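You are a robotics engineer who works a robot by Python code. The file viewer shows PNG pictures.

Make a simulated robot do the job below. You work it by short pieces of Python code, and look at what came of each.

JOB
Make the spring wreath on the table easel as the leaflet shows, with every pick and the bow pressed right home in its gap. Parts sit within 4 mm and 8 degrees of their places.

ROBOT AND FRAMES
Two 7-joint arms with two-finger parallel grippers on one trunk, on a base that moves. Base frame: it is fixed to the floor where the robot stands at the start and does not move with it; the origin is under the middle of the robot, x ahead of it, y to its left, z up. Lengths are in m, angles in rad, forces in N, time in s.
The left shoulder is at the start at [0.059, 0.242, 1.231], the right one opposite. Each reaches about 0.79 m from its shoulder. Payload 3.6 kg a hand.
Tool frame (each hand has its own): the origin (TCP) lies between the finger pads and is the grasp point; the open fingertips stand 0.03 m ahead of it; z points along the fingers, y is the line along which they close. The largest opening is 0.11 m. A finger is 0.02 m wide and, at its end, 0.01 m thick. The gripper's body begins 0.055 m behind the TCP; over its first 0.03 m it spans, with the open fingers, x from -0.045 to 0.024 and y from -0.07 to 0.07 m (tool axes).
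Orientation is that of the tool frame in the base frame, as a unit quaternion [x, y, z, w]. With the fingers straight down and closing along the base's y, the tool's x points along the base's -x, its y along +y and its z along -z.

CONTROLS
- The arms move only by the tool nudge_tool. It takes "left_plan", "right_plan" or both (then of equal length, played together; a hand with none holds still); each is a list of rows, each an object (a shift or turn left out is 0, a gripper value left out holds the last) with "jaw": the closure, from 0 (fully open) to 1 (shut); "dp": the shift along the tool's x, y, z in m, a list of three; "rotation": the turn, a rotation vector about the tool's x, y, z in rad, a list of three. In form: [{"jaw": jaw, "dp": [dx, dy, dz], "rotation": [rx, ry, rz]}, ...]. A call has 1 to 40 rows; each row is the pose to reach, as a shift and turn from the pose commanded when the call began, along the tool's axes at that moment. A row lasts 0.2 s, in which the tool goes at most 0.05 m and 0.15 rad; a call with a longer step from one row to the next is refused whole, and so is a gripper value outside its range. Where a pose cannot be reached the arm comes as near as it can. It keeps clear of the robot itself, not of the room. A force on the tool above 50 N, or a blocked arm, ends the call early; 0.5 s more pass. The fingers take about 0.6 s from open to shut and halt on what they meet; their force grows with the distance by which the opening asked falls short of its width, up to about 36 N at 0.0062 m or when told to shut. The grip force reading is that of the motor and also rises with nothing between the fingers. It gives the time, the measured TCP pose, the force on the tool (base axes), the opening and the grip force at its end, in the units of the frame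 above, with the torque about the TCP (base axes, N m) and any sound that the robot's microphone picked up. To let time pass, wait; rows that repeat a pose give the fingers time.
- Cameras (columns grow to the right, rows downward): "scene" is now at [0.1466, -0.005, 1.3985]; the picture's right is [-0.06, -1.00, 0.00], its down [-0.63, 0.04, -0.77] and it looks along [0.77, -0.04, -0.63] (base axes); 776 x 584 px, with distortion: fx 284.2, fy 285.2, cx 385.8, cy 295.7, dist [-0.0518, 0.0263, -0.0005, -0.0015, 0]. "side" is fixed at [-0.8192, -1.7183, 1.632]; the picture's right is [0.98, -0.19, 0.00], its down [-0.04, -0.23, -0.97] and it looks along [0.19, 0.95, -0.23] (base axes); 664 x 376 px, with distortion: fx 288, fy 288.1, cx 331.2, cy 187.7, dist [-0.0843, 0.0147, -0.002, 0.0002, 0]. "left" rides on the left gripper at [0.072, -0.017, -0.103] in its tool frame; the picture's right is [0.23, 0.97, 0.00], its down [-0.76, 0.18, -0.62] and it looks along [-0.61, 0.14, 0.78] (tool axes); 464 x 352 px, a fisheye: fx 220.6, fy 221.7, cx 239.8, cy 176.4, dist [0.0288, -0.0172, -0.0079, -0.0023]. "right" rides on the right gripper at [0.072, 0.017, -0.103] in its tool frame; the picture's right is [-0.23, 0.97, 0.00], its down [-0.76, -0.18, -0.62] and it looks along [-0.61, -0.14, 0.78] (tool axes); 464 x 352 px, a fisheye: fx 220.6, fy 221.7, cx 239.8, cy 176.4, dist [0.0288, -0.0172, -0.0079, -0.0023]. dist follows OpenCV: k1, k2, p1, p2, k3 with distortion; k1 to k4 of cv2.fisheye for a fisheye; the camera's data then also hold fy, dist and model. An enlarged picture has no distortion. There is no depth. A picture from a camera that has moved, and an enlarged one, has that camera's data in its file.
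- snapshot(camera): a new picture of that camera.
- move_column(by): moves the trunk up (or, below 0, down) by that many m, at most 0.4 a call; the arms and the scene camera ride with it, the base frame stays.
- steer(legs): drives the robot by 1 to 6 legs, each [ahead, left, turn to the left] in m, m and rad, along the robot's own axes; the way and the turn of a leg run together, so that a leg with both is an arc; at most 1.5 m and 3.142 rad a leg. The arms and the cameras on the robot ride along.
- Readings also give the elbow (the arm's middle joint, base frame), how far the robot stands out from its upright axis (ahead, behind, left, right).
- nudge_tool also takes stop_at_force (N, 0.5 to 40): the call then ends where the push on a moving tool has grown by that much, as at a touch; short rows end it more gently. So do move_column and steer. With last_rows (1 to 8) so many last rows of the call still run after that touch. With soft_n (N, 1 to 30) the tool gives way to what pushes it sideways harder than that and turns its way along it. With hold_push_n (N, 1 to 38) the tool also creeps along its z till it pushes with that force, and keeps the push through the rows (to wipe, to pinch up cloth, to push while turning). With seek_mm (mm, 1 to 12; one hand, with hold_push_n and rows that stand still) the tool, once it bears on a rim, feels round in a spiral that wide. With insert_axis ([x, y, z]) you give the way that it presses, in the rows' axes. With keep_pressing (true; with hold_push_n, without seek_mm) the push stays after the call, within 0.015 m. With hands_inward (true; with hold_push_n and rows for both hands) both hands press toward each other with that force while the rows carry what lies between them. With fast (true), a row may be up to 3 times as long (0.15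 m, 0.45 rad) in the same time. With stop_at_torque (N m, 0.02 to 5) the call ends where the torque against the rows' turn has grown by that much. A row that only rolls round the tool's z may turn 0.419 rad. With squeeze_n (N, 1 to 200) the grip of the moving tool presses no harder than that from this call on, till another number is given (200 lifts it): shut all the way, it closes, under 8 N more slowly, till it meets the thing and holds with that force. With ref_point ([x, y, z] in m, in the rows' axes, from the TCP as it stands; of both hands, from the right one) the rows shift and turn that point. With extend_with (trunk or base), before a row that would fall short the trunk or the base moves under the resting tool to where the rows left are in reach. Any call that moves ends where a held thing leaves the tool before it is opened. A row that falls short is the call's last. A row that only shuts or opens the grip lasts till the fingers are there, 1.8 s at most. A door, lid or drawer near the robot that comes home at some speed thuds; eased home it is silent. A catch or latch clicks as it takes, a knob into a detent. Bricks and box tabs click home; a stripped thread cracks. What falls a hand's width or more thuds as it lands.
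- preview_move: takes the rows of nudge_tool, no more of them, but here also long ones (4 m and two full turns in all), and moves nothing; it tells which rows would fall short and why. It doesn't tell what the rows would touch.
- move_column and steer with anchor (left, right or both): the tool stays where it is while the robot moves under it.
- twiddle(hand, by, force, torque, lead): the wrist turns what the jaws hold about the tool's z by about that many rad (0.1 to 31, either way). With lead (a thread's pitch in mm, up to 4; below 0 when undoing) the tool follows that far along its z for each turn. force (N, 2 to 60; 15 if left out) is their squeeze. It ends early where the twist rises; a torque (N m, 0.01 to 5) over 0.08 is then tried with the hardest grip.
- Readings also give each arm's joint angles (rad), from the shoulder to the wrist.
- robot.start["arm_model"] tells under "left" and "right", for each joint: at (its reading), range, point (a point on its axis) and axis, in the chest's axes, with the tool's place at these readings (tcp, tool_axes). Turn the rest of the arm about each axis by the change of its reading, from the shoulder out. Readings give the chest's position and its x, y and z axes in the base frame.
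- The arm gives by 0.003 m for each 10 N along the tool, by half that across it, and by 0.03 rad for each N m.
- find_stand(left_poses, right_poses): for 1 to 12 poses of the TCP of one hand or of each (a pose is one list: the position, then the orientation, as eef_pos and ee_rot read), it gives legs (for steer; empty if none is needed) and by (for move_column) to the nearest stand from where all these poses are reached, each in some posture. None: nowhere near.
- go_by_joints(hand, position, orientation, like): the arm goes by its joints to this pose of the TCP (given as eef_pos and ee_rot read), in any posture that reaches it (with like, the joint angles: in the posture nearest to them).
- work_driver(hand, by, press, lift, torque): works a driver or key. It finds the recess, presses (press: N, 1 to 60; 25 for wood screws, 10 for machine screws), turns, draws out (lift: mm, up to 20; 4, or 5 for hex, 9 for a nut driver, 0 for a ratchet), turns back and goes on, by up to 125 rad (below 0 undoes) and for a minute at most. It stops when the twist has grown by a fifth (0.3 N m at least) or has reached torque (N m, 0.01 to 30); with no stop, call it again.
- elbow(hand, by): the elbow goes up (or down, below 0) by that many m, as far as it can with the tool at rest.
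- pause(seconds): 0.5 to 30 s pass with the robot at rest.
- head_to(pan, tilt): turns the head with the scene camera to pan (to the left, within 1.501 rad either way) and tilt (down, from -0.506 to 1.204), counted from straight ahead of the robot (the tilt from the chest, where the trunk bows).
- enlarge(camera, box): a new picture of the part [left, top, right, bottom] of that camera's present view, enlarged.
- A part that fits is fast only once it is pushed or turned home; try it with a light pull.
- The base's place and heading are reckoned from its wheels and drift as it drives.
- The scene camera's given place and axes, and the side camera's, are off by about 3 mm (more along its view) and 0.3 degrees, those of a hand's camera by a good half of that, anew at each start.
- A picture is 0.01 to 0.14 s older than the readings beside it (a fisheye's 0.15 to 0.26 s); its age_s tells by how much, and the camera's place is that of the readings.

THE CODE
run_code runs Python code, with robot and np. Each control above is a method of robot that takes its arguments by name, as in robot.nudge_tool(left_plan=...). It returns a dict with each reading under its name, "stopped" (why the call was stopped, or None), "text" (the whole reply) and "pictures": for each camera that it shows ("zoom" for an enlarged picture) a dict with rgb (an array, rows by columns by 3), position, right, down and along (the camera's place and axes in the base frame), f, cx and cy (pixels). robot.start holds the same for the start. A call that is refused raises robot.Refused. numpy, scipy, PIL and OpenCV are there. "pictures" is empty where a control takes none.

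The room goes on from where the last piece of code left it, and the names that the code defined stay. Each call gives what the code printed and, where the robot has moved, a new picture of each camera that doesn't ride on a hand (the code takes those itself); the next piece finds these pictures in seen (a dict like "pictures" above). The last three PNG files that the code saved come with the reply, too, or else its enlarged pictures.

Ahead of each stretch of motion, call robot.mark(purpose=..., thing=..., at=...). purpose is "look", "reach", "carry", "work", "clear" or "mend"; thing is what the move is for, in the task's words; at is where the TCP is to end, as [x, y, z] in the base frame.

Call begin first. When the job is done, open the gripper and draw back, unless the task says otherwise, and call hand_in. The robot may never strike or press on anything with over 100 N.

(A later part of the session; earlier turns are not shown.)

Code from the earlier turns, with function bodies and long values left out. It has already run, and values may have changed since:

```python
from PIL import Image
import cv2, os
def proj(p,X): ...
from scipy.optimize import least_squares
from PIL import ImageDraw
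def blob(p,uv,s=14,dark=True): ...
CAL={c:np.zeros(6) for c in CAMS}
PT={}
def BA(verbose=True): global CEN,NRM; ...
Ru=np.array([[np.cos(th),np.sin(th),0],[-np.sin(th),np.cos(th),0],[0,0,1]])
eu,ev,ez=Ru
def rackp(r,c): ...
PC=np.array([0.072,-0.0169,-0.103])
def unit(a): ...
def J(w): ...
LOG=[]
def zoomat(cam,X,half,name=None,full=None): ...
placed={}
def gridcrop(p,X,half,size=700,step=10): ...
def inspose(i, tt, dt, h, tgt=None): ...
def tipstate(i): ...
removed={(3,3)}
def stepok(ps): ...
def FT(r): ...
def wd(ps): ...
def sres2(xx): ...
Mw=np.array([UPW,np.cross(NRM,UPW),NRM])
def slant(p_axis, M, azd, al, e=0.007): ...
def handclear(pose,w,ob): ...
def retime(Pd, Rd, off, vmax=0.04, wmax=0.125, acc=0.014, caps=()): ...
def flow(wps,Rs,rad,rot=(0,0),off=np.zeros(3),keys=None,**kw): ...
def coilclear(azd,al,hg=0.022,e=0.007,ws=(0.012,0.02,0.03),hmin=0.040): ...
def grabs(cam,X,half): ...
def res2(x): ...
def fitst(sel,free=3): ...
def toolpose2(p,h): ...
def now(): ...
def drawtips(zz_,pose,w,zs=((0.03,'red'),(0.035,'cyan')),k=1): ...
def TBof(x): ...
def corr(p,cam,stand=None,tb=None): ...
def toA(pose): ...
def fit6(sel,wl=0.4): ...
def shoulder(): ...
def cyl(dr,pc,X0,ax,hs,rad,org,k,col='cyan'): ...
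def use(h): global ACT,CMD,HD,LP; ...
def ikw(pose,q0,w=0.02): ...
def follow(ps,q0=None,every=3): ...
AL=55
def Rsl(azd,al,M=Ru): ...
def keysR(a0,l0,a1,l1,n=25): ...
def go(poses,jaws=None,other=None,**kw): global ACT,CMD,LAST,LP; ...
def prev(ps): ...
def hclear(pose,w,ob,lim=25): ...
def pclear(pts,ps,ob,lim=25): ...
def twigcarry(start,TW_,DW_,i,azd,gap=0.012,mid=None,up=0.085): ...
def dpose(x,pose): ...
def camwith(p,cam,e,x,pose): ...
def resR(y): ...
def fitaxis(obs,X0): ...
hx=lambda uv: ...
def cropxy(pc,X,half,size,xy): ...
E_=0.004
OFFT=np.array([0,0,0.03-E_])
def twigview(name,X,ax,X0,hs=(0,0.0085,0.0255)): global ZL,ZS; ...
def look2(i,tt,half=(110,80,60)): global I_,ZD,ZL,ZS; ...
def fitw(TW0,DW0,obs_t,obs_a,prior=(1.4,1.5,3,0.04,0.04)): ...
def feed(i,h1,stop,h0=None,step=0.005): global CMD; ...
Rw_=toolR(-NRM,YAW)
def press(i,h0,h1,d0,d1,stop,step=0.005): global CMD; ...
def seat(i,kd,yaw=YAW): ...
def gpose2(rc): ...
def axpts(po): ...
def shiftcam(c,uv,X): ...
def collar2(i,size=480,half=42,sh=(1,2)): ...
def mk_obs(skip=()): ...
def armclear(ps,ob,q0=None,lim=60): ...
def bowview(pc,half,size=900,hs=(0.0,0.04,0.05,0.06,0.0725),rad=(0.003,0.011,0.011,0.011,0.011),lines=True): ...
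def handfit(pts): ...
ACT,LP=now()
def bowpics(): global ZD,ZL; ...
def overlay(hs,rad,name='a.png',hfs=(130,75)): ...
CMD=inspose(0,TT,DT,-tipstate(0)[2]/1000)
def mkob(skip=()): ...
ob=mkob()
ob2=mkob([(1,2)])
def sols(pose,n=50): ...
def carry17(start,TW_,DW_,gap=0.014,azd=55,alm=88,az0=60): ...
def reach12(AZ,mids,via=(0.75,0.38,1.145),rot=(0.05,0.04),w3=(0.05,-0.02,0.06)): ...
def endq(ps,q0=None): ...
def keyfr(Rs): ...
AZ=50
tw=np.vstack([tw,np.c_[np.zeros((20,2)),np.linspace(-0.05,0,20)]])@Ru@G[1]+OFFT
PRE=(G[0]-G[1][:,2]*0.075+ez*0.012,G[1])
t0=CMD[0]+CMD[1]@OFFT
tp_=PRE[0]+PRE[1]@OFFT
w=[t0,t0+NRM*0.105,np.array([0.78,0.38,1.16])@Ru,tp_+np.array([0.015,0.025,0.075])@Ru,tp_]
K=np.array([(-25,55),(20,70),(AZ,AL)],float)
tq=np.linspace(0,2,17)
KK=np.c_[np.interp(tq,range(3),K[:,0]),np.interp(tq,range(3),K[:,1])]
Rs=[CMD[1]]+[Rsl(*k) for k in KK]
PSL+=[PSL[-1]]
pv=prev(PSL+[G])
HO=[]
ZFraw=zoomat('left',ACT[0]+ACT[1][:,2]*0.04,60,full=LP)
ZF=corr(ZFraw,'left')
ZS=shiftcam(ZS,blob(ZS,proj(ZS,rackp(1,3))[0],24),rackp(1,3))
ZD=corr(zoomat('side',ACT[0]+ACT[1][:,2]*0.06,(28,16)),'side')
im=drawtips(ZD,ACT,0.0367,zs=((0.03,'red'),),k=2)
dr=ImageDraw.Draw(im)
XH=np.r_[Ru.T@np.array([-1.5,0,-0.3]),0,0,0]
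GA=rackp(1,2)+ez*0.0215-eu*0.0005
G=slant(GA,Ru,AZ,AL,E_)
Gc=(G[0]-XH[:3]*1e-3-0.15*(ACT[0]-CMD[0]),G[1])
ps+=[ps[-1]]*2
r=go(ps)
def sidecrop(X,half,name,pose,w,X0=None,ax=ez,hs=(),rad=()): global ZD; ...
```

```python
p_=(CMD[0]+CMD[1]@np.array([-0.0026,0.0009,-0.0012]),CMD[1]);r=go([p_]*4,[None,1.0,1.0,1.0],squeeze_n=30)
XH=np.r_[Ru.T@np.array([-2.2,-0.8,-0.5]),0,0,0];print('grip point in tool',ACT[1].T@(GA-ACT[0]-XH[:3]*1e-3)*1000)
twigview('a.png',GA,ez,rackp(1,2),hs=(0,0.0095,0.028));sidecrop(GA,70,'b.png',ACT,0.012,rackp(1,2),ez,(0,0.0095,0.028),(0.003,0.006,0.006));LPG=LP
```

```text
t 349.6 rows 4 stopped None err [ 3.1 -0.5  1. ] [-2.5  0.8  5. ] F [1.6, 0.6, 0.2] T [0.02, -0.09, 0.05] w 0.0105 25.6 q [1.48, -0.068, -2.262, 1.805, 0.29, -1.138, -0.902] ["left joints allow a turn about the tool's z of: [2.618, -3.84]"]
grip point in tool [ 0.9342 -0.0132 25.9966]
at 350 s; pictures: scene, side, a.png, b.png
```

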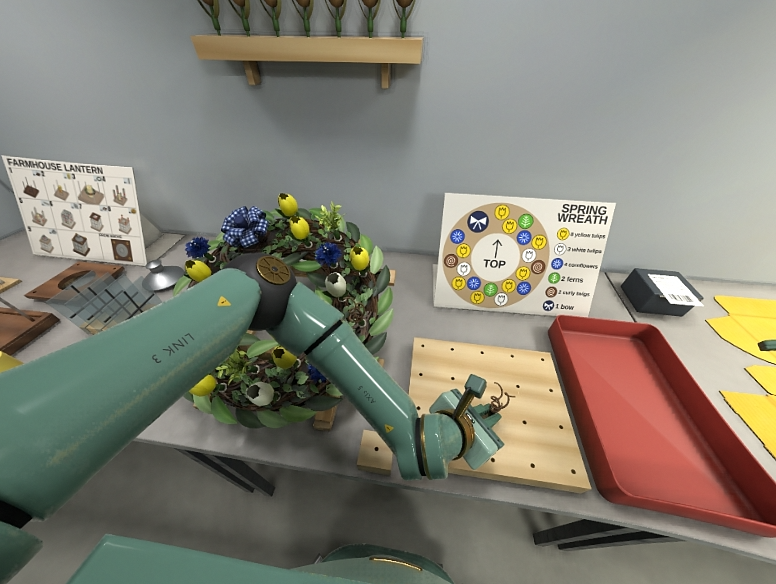

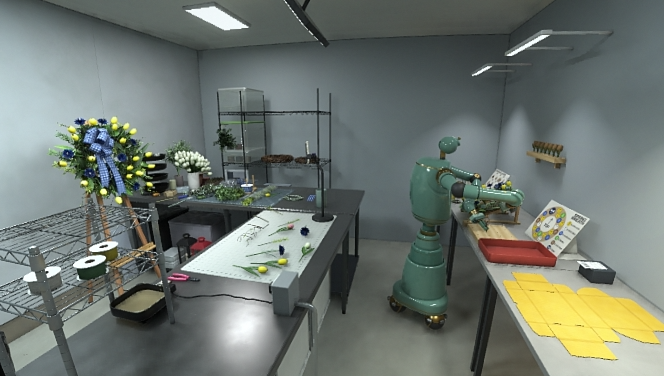

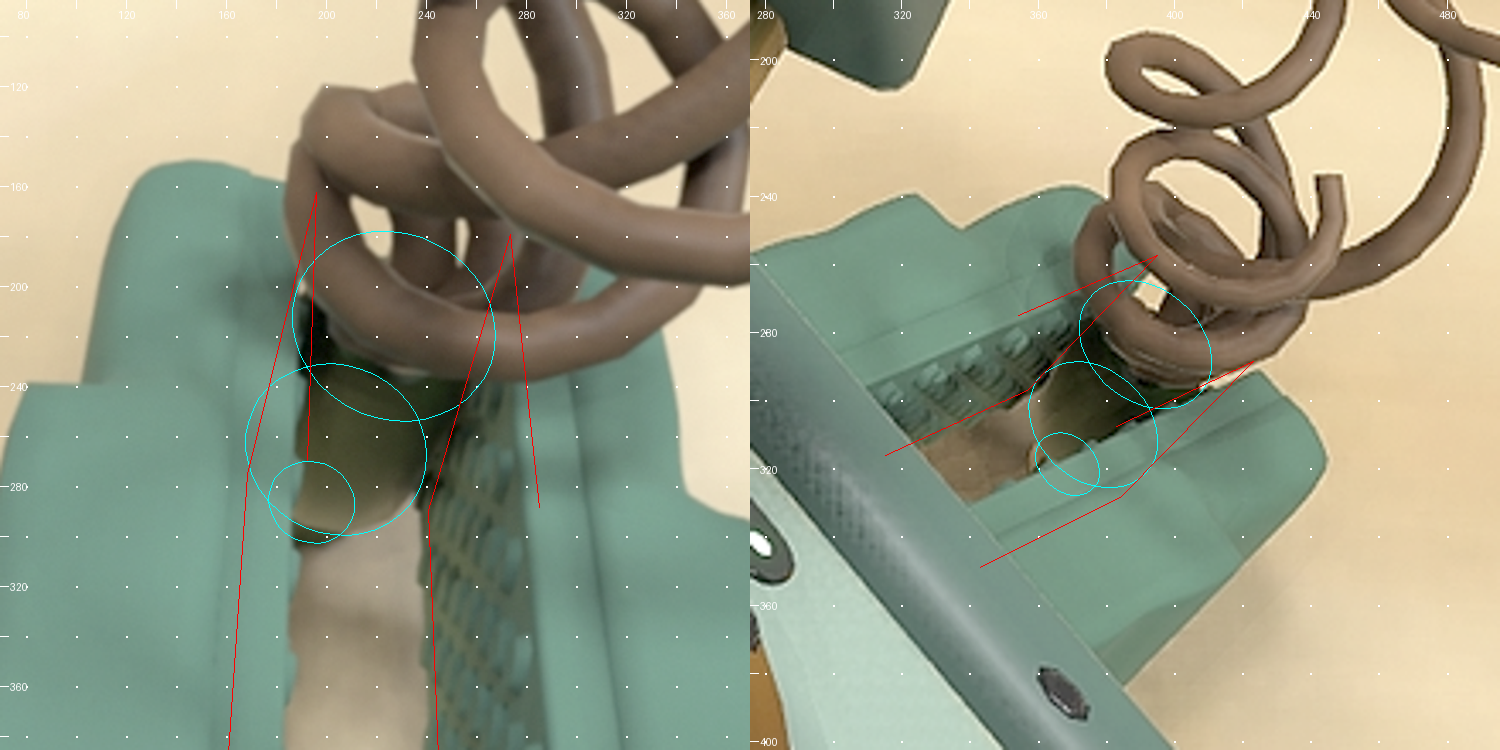

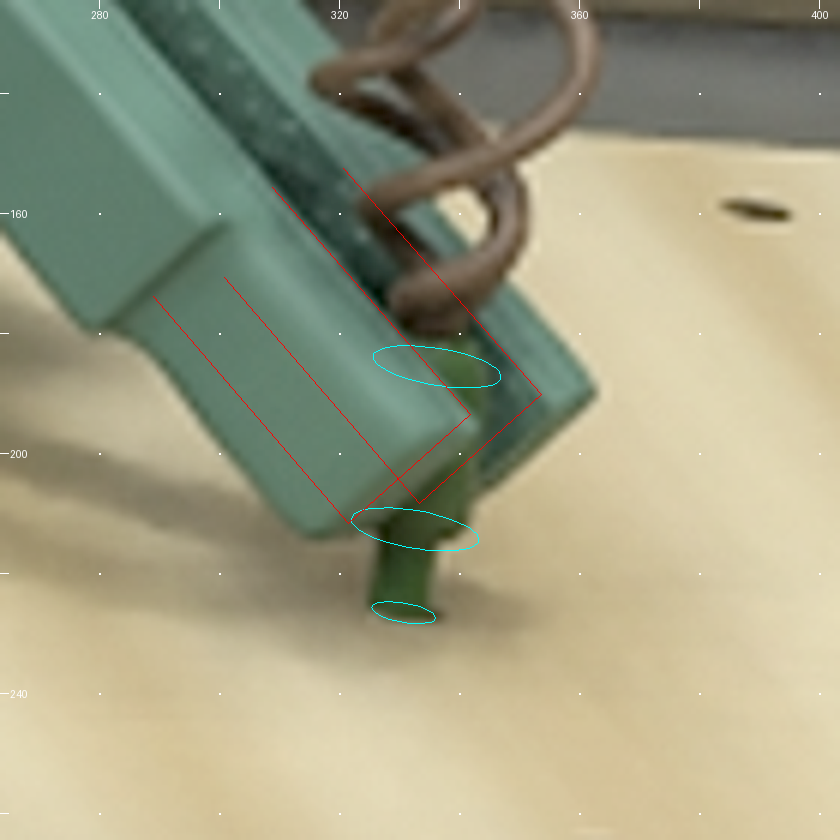

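```python
tru=ACT[0]+XH[:3]*1e-3
TW_=ACT[1].T@(rackp(1,2)-ez*0.0285-tru);DW_=ACT[1].T@(-ez);print(TW_*1000,DW_);TW_[1]=0;DW_[1]=0;DW_=unit(DW_)
cs=carry17(CMD,TW_,DW_,az0=AZ,gap=0.016);cs+=[cs[-1]]*2
G7=(cs[-1][0]-NRM*0.06,cs[-1][1]);bk=(G7[0]-G7[1][:,2]*0.07,G7[1])
print(len(cs),stepok(cs),wd(cs),[(k,hclear(p_,0.013,ob2)) for k,p_ in enumerate(cs) if hclear(p_,0.013,ob2)],pclear(tw,cs,ob2,40),armclear(cs+[G7,bk],ob2,lim=70));q=follow(cs+[G7,bk],every=4)
pv=prev(cs+[G7,bk]);print(pv)
if pv.startswith('every') and stepok(cs)[1]<0.148:
    robot.mark(purpose='carry',thing='curly twig',at=[float(x) for x in slant(PT[17]+NRM*0.015,Mw,55,AL,E_)[0]])
    r=go(cs);removed.add((1,2));print('elbow',Ru@np.array(r['left_elbow']));look2(17,TW_)
    a=np.array(Image.fromarray(LPG['rgb']).crop((130,0,340,210)).resize((840,840),Image.BICUBIC));b_=np.array(Image.fromarray(LP['rgb']).crop((130,0,340,210)).resize((840,840),Image.BICUBIC))
    Image.fromarray(np.hstack([a,b_])).point(lambda x:int(255*(x/255)**0.7)).save('b.png')
```

```text
[-39.878   -0.5062  54.8821] [-0.82   -0.0022  0.5724]
34 (np.float64(0.0393), 0.074) (np.float64(0.332), np.float64(0.485)) [] {'wreath': (25.0, 33)} {10: (65, 0), 9: (53, 0), 8: (44, 0), 7: (37, 0)}
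0 [ 1.5  -0.06 -2.26  1.84  0.31 -1.15 -0.91] 0.0 0.0 elbow [0.59 0.53 1.17] tcp [0.6   0.193 0.894]
4 [ 1.71 -0.02 -2.14  2.02  0.51 -1.19 -0.94] 0.0 0.0 elbow [0.6  0.54 1.24] tcp [0.602 0.195 0.978]
8 [ 2.01  0.26 -2.05  2.14  0.55 -0.93 -1.08] 0.0 0.0 elbow [0.58 0.62 1.33] tcp [0.666 0.242 1.107]
12 [ 2.07  0.68 -2.01  2.15  0.28 -0.57 -1.24] 0.0 0.0 elbow [0.53 0.74 1.33] tcp [0.732 0.34  1.198]
16 [ 1.65  1.22 -1.64  2.11 -0.17  0.04 -1.46] 0.0 0.0 elbow [0.43 0.85 1.24] tcp [0.739 0.495 1.204]
20 [ 1.61  1.54 -1.54  1.97 -0.5   0.56 -1.57] 0.0 0.0 elbow [0.33 0.88 1.24] tcp [0.719 0.64  1.201]
24 [ 1.61  1.83 -1.56  1.86 -0.63  0.95 -1.9 ] 0.0 0.0 elbow [0.24 0.88 1.25] tcp [0.653 0.768 1.176]
28 [ 1.61  1.73 -1.86  1.56 -0.43  1.05 -2.4 ] 0.0 0.0 elbow [0.27 0.88 1.24] tcp [0.655 0.831 1.075]
32 [ 1.58  1.63 -1.96  1.47 -0.28  1.04 -2.56] 0.0 0.0 elbow [0.3  0.89 1.23] tcp [0.671 0.831 1.039]
35 [ 1.43  1.58 -1.98  1.24 -0.2   1.27 -2.8 ] 0.0 0.0 elbow [0.31 0.88 1.23] tcp [0.65  0.878 1.007]
every row is in reach
t 356.5 rows 34 stopped None err [1.  0.  0.5] [ 2.1 -1.8 -0.6] F [0.5, 0.1, -0.1] T [-0.01, 0.0, -0.01] w 0.0105 26.0 q [1.358, 1.632, -1.752, 1.477, -0.255, 1.037, -2.573] ["left joints allow a turn about the tool's z of: [0.349, -5.585]"]
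elbow [0.3033 0.8921 1.2349]
expected tip [[239.2712 235.7564]] [[457.0066 324.5888]] [[340.8104 218.2553]] ring [[230.3137 272.2458]] [[488.7912 343.3301]] [[344.9209 233.1168]]
at 357 s; pictures: scene, side, a.png, b.png
```

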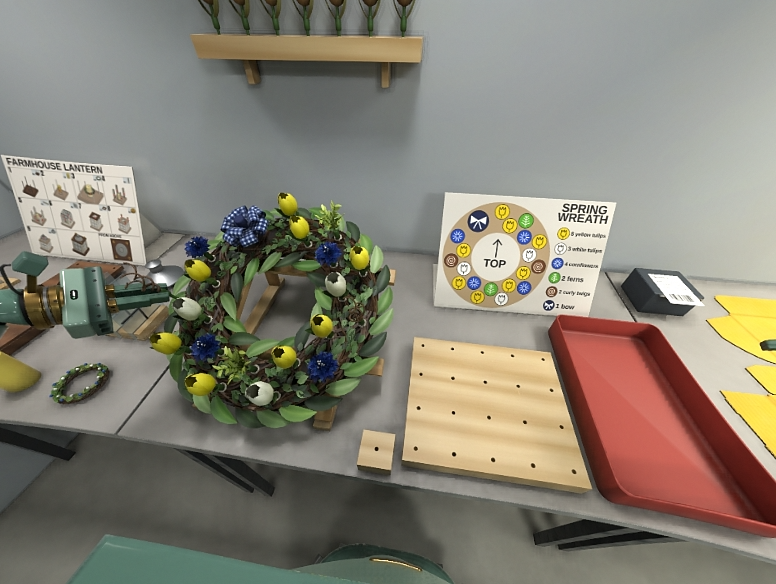

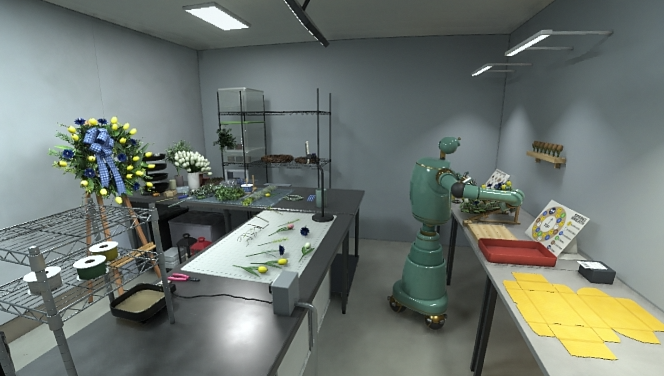

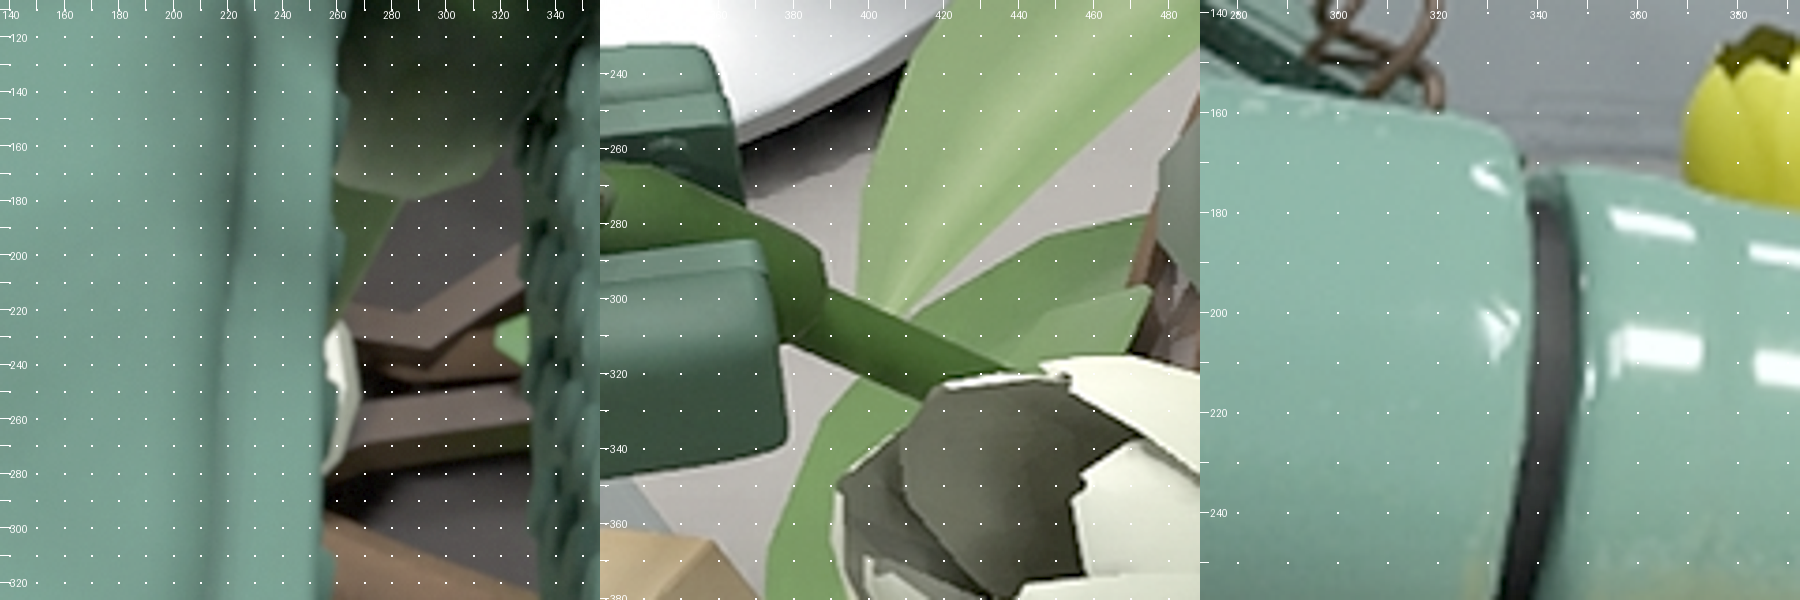

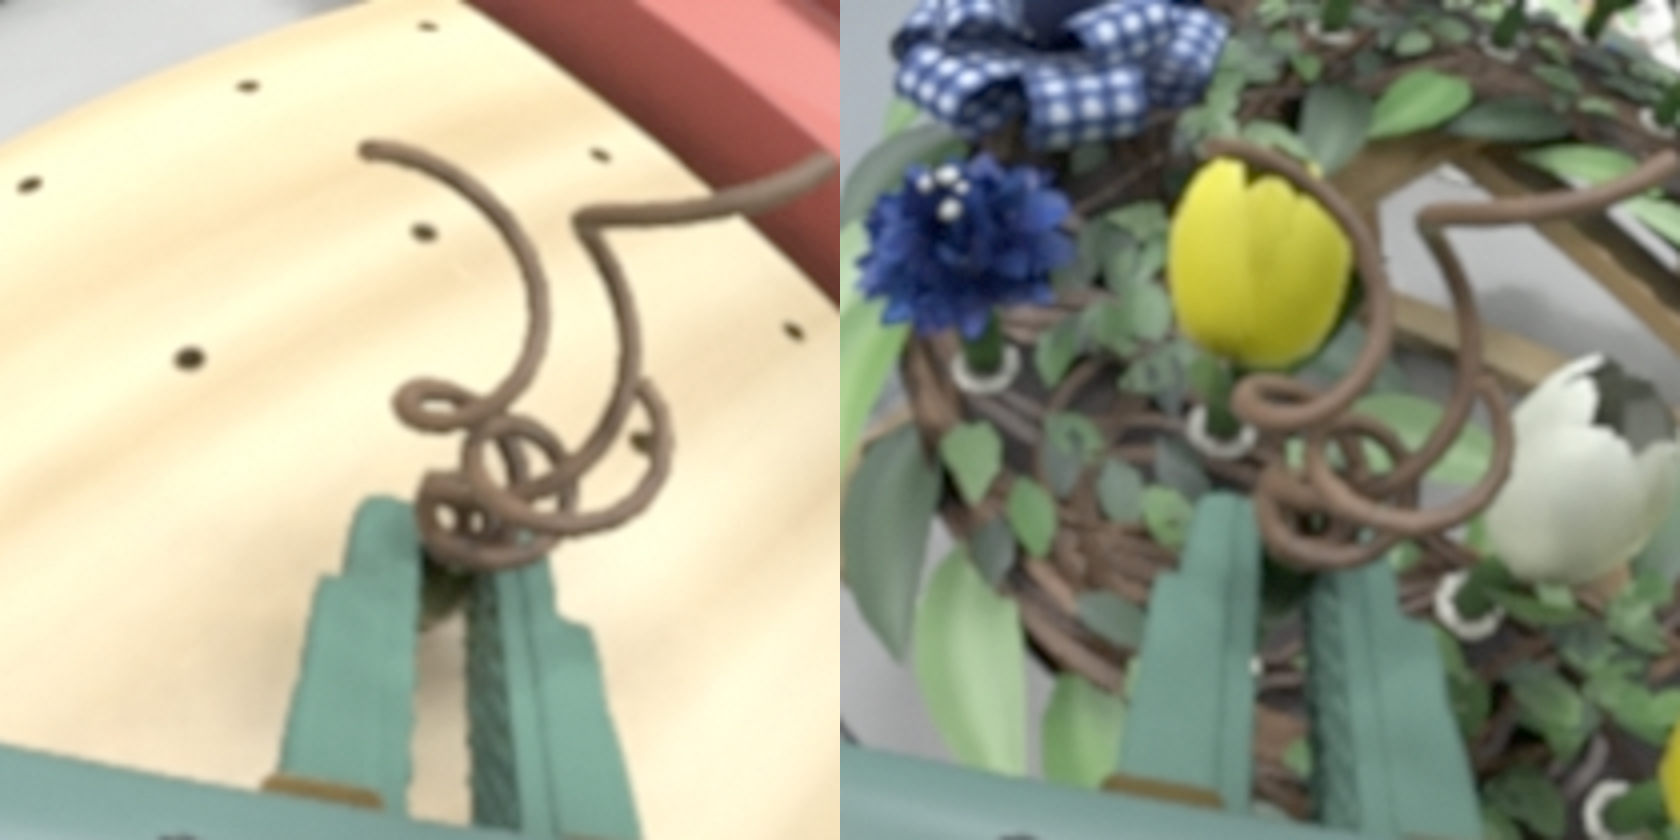

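```python
RZ={};ims=[]
for j in (19,18,17,16,15,2):
    p=zoomat('left',PT[j],30,full=LP);pc=corr(p,'left');RZ[j]=p;uv=proj(pc,PT[j])[0];im,(u0,v0,k)=gridcrop(pc,PT[j],90,size=540,step=20);dr=ImageDraw.Draw(im);cyl(dr,pc,PT[j],NRM,(0,),(0.0085,),np.array([u0,v0]),k,'red');dr.text((500,520),str(j),fill='yellow');ims.append(np.array(im));print(j,np.round(uv,1))
Image.fromarray(np.vstack([np.hstack(ims[:3]),np.hstack(ims[3:])])).save('a.png')
ZS=corr(zoomat('scene',ACT[0]+ACT[1][:,2]*0.03,(65,49)),'scene');im,(u0,v0,k)=gridcrop(ZS,ACT[0]+ACT[1][:,2]*0.05,150,size=1050,step=20);dr=ImageDraw.Draw(im);o=np.array([u0,v0]);w=0.0119
for sy in(-1,1):
    a=(proj(ZS,np.array([ACT[0]+ACT[1]@np.array(c) for c in((.01,sy*w/2,0.0),(.01,sy*w/2,.03),(-.01,sy*w/2,.03),(-.01,sy*w/2,0))]))-o+.5)*k;dr.line([tuple(q_) for q_ in a],fill='red')
cyl(dr,ZS,ACT[0]+ACT[1]@TW_,-ACT[1]@DW_,(0.003,0.02,0.038,0.056),(0.003,0.003,0.006,0.006),o,k,'cyan')
for j in (16,17,18): cyl(dr,ZS,PT[j],NRM,(0,),(0.0085,),o,k,'yellow')
im.save('b.png');print(u0,v0,k)
```

```text
19 [257.7 257.5]
18 [242.9 247.2]
17 [236.3 235.1]
16 [226.1 242. ]
15 [213.1 221.8]
2 [231.9 102.6]
312 135 3.5
at 357 s; pictures: a.png, b.png
```

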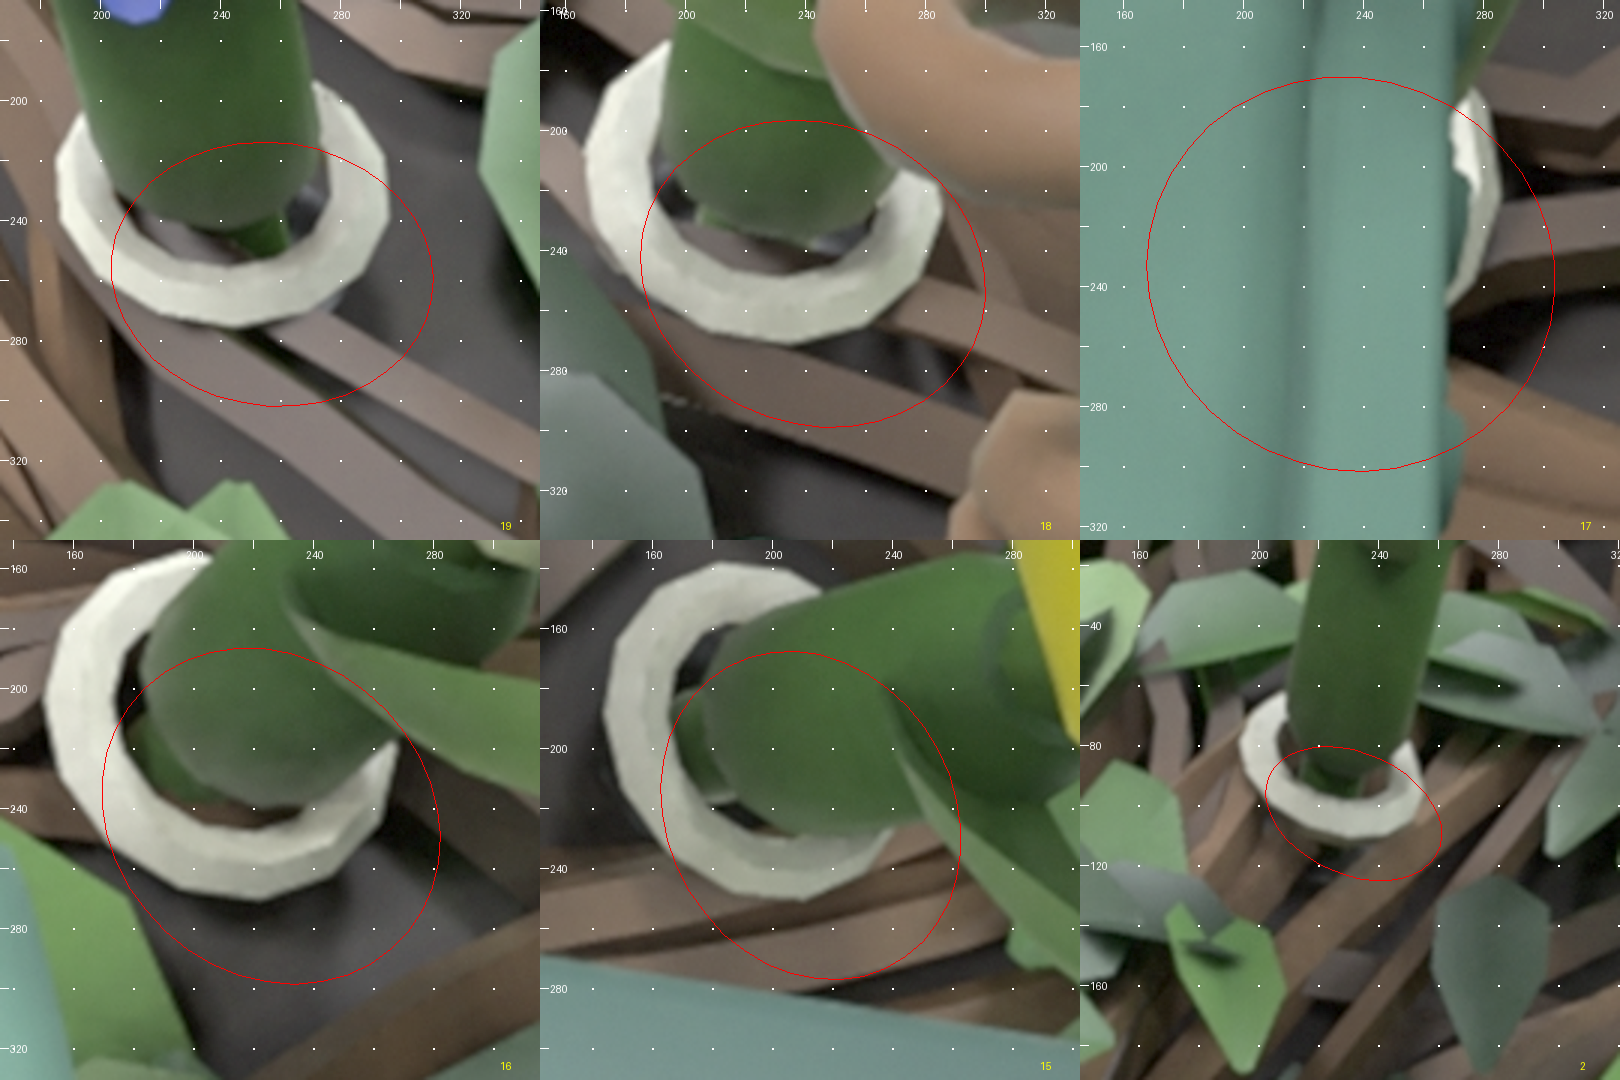

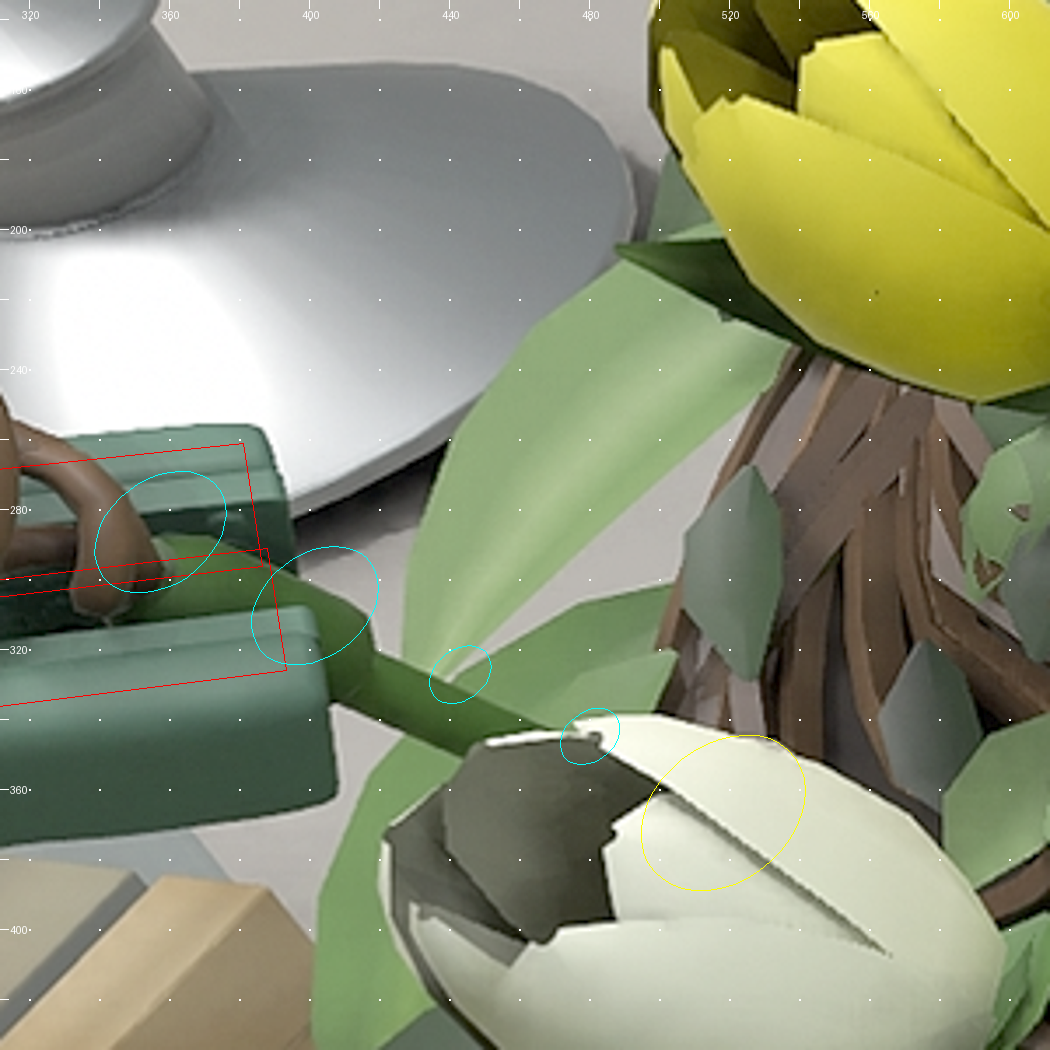

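```python
RS={19:(-16.2,-27.7,0.4),18:(-16.3,-29.3,0.4),17:(-20.7,-27,1.0),16:(-16.8,-29.7,0.35),15:(-17.3,-28,0.4),2:(-7.5,-15.3,0.6)}
RO=[(RZ[j],PT[j],proj(corr(RZ[j],'left'),PT[j])[0]+v_[:2],v_[2],RZ[j]['f']/np.linalg.norm(PT[j]-RZ[j]['position'])/1000) for j,v_ in RS.items()]
ACTF=LOG[-4][1];print(np.round(Ru@ACTF[0],3),np.linalg.norm(ACTF[0]+ACTF[1]@PC-corr(ZFraw,'left')['position']))
wy=0.0367/2;FR=[((0.01,-wy,0.03),(289,408)),((0.01,wy,0.03),(673,491)),((-0.01,wy,0.03),(614,664))]
ZS1=dict(ZS);ZS1['cx']+=1;ZS1['cy']+=2;cs_=lambda xy:np.array([312,135])+np.array(xy)/3.5-.5
sg=1 if np.linalg.norm(proj(ZS,ACT[0]+ACT[1]@[0.01,0.006,0.03])[0]-cs_((267,549)))<3 else -1
FS=[((0.01,-sg*0.006,0.03),cs_((282,500))),((0.01,sg*0.006,0.03),cs_((311,605)))];E0=CAL['left']*1e3
def resL(y):
    x,e=y[:6],y[6:];f,Rm=dpose(x,ACT);out=[x/[6,6,6,8,8,8],(e-E0)/[1,1,1.5,2,2,2]]
    for p,X,uv,sg_,k in RO: out.append((proj(camwith(p,'left',e,x,ACT),X)[0]-uv)/k/sg_)
    c=camwith(ZFraw,'left',e,np.zeros(6),ACTF)
    for P_,uv in FR: out.append((proj(c,ACTF[0]+ACTF[1]@P_)[0]-(np.array(uv)/2-.5))/5.2/0.3)
    for P_,uv in FS: out.append((proj(ZS1,f(ACT[0]+ACT[1]@P_))[0]-uv)/3.0/0.6)
    return np.concatenate(out)
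s=least_squares(resL,np.r_[np.zeros(6),E0]);XH=s.x[:6];EL=s.x[6:];print('hand',Ru@XH[:3],Ru@XH[3:],'cam',EL,E0);print(np.round(s.fun[12:].reshape(-1,2),1).tolist())
f,Rm=dpose(XH,ACT);TE=ACT[1].T@(f(ACT[0]+ACT[1]@TW_)-ACT[0]);DE=ACT[1].T@Rm@ACT[1]@DW_;TT,DT=TE,DE;ACT0,CMD0=ACT,CMD;print('tip to ring by the grip',tipstate(17))
TT,DT=fitw(TE,DE,[],[(ZS1,cs_((362,679)),0.8),(ZS1,cs_((470,727)),0.8),(ZS1,cs_((420,703)),0.8)],prior=(1.2,0.8,1,0.03,0.02));print('with the stem seen',tipstate(17))
X=ACT[0]+ACT[1]@TT;d=ACT[1]@DT
im,(u0,v0,k)=gridcrop(ZS1,X-d*0.03,100,size=800,step=1000);dr=ImageDraw.Draw(im);cyl(dr,ZS1,X,-d,(0.003,0.02,0.038,0.056),(0.003,0.003,0.006,0.006),np.array([u0,v0]),k,'cyan')
zl=zoomat('left',X-d*0.02,38,full=LP);c=camwith(zl,'left',EL,XH,ACT);im2,(u0,v0,k)=gridcrop(c,X-d*0.02,130,size=800,step=1000);dr=ImageDraw.Draw(im2);cyl(dr,c,X,-d,(0.003,0.012,0.022,0.038,0.056),(0.003,0.003,0.003,0.006,0.006),np.array([u0,v0]),k,'cyan');cyl(dr,c,PT[17],NRM,(0,),(0.0087,),np.array([u0,v0]),k,'red')
Image.fromarray(np.hstack([np.array(im),np.array(im2)])).save('a.png')
```

```text
[0.565 0.236 0.943] 0.0015260768402267045
hand [-0.9174 -0.5241 -5.5501] [-2.9477  1.8444 -0.1432] cam [-0.467   0.447  -2.6251  4.8915 -1.1322 -0.196 ] [-0.976  -0.6501  0.9766  5.0496 -1.4361 -0.2489]
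[[-0.2, -0.1], [-0.3, -0.1], [0.0, -0.8], [0.0, 0.5], [0.9, 1.4], [-0.4, -0.5], [1.6, 0.4], [-0.7, 0.0], [-1.0, -1.1], [-0.5, 0.3], [-1.3, 0.4]]
tip to ring by the grip [ -0.6  -2.  -11.4]
[-0.401  0.148  0.004  0.012 -0.004] [-0.3  0.2  0.   0.4 -0.2  0.3  0.1 -0.4]
with the stem seen [ -0.3  -2.4 -11.4]
at 357 s; pictures: a.png
```

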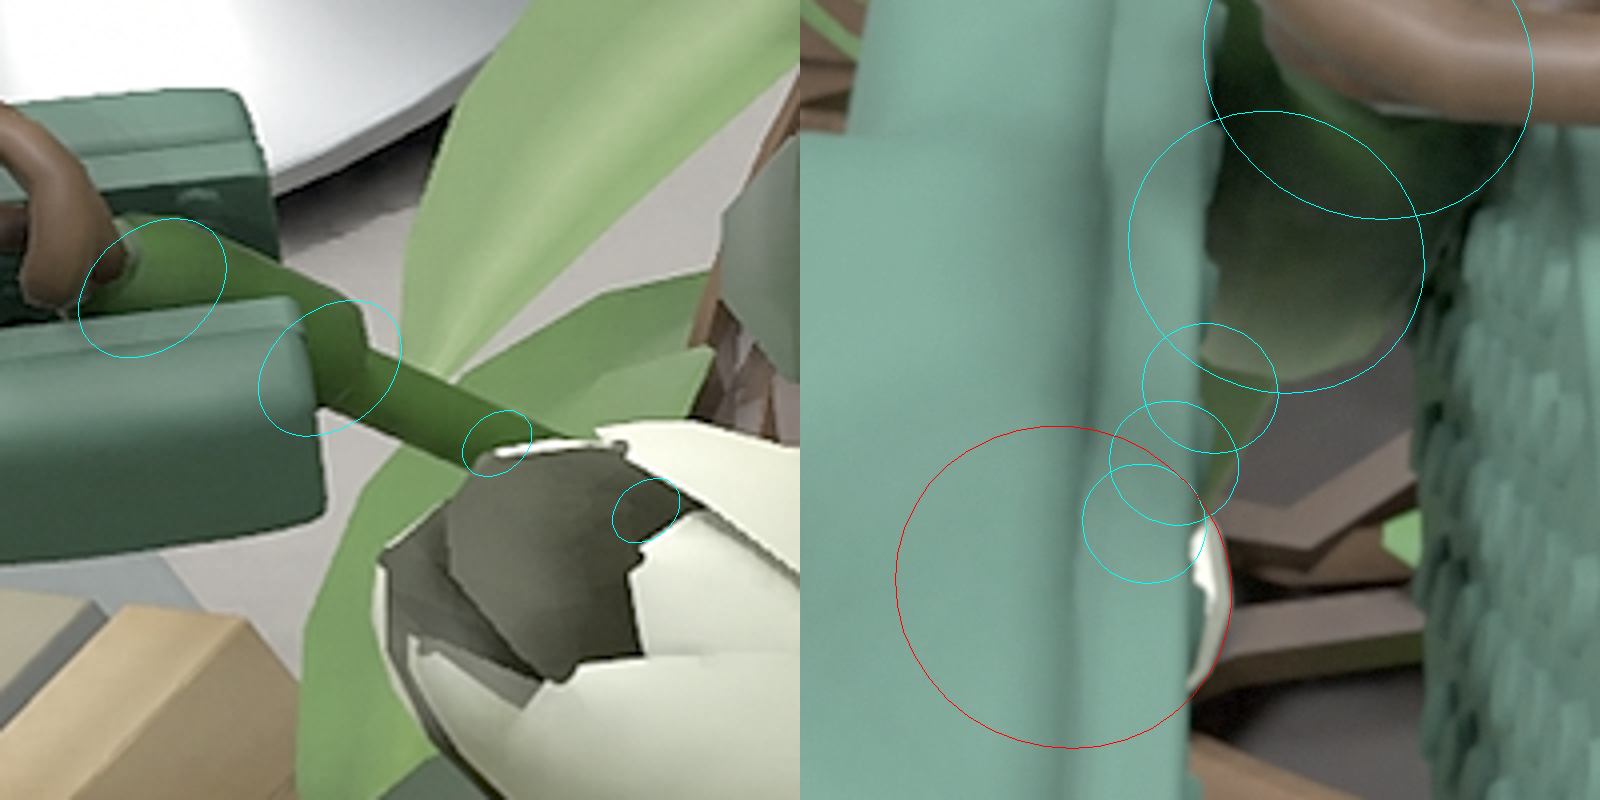

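```python
CAL['left']=EL*1e-3
r=feed(17,-0.020,6)
def view17(name='a.png',hs=(0.003,0.02,0.040,0.058)):
    X=ACT[0]+ACT[1]@TT;d=ACT[1]@DT;zs=corr(zoomat('scene',PT[17]+NRM*0.03,(65,49)),'scene');zs['cx']+=1;zs['cy']+=2
    im,(u0,v0,k)=gridcrop(zs,PT[17]+NRM*0.025,120,size=800,step=1000);dr=ImageDraw.Draw(im);cyl(dr,zs,X,-d,hs,(0.003,0.003,0.006,0.006),np.array([u0,v0]),k,'cyan')
    zl=zoomat('left',PT[17],38,full=LP);c=camwith(zl,'left',EL,XH,ACT);im2,(u0,v0,k)=gridcrop(c,PT[17]+NRM*0.01,150,size=800,step=1000);dr=ImageDraw.Draw(im2);cyl(dr,c,X,-d,hs[2:],(0.006,0.006),np.array([u0,v0]),k,'cyan');cyl(dr,c,PT[17],NRM,(0,),(0.0087,),np.array([u0,v0]),k,'red')
    Image.fromarray(np.hstack([np.array(im),np.array(im2)])).save(name)
view17()
```

```text
t 358.6 rows 8 stopped None err [1.9 0.1 0.5] [-3.  -4.7 -4.2] F [0.3, 0.6, 2.1] T [-0.05, -0.07, 0.01] w 0.0105 25.9 q [1.314, 1.541, -1.775, 1.382, -0.192, 1.047, -2.648] ["left joints allow a turn about the tool's z of: [0.349, -5.585]"]
state [-0.3  1.1 20.2] F [ 0.7  0.9 -1.9] M at stem [-0.02 -0.02  0.01]
at 359 s; pictures: scene, side, a.png
```

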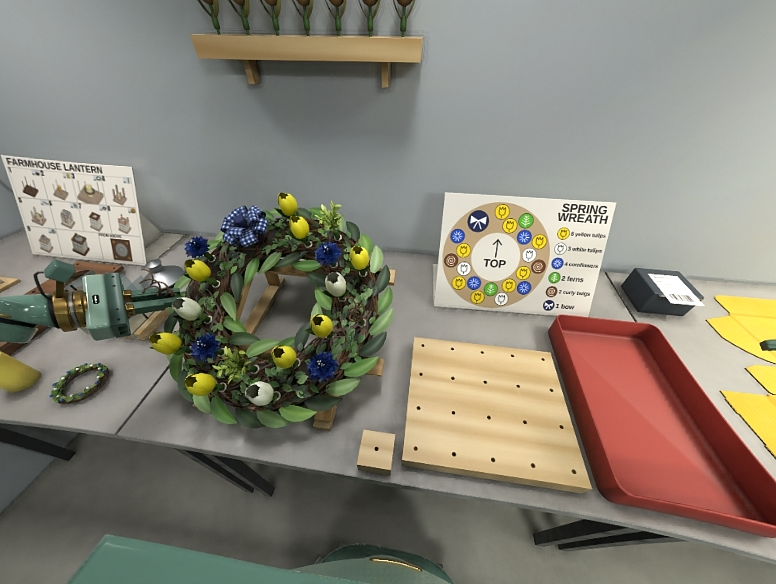

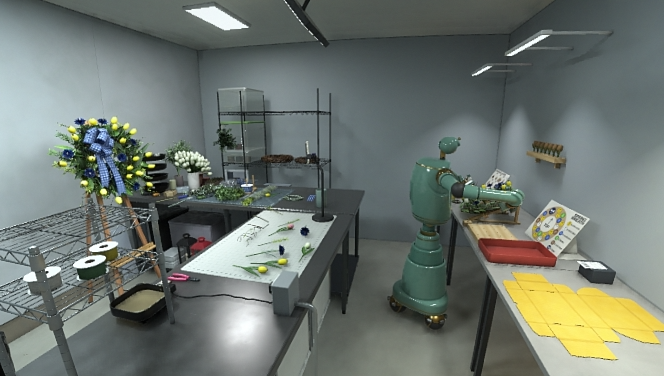

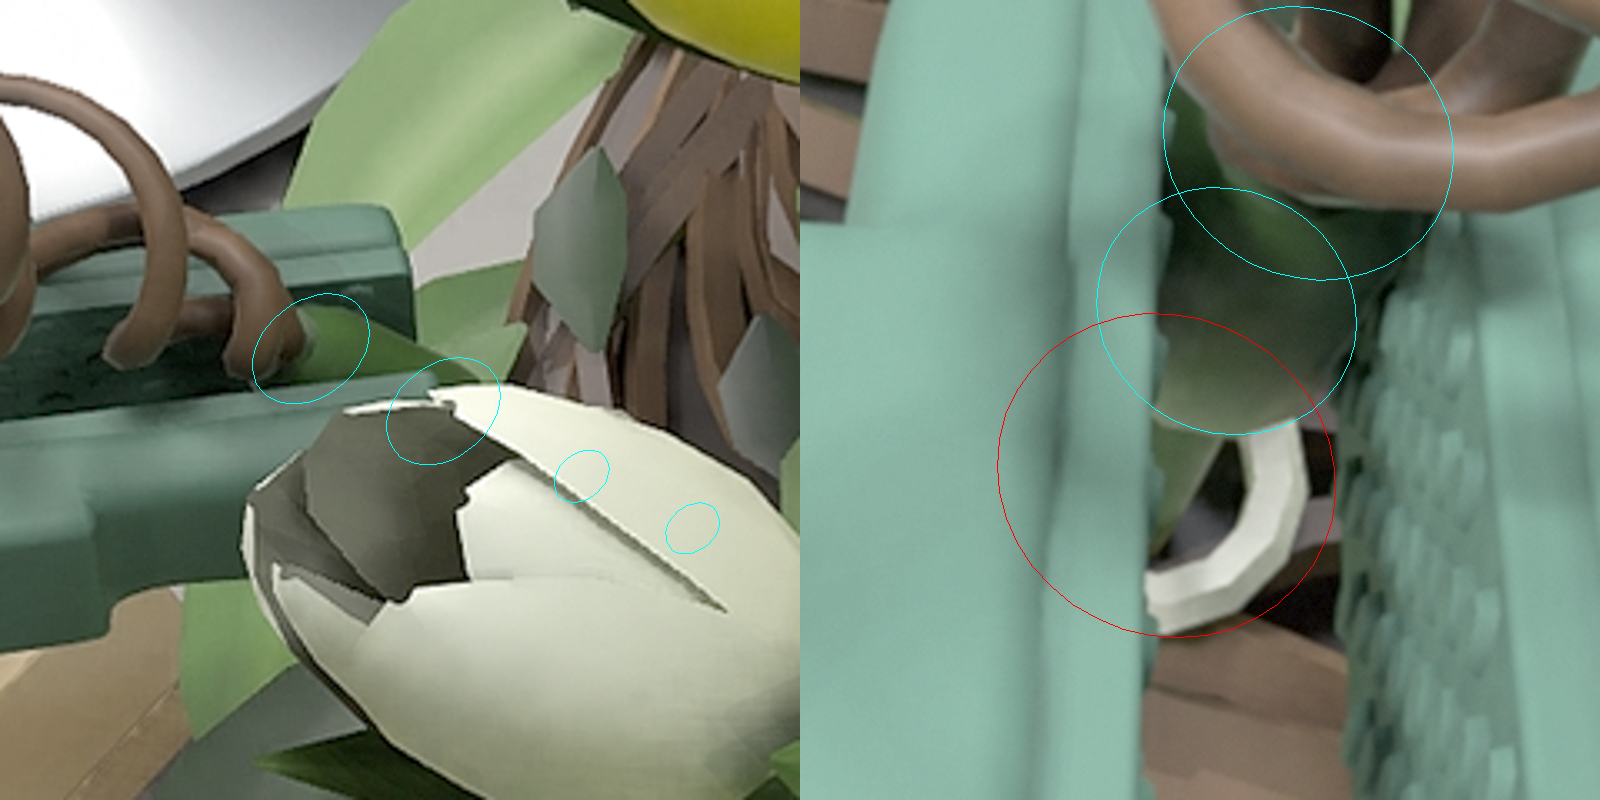

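```python
r=press(17,-0.020,-0.044,(0.1,0.1),(-0.2,0.3),25);txt=r['text'];k=0
while 'pop' not in txt and not r['stopped'] and k<2 and np.array(r['left_ft_force'])@NRM<16.5:
    k+=1;r=go([inspose(17,TT,DT,-0.044-0.003*k,tgt=PT[17]+Rw_@np.array([-0.0002,0.0003,0]))]);txt+=r['text'];print(tipstate(17),Rw_.T@np.array(r['left_ft_force']))
view17('b.png')
if 'snap' in txt and 'pop' not in txt and not r['stopped']:
    F=np.array(r['left_ft_force'])@NRM;p_=(CMD[0]+NRM*max(0,(F-5)/2.2)*1e-3,CMD[1])
    robot.mark(purpose='clear',thing='curly twig',at=[float(x) for x in p_[0]-p_[1][:,2]*0.08])
    r=go([p_,p_],[None,J(0.032)]);placed[17]='T';view17()
```

```text
t 360.1 rows 5 stopped None err [-0.9  0.7  6.6] [-11.  -12.4  -2.9] F [-6.5, 4.2, 15.6] T [-0.28, -0.04, -0.09] w 0.0106 26.0 q [1.3, 1.468, -1.833, 1.295, -0.112, 1.082, -2.738] ["left joints allow a turn about the tool's z of: [0.175, -5.76]", 'heard: snap']
state [-0.4  1.9 37.4] F [  1.2  -0.6 -17.4] M at stem [-0.02  0.01 -0.02]
t 360.8 rows 2 stopped None err [ 0.4 -0.4 -0.2] [-4.3 -1.9 -0.4] F [-2.0, 2.1, 2.0] T [-0.01, -0.01, 0.01] w 0.0312 0.1 q [1.304, 1.48, -1.829, 1.316, -0.124, 1.059, -2.717] ["left joints allow a turn about the tool's z of: [0.175, -5.76]"]
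at 361 s; pictures: scene, side, b.png, a.png
```

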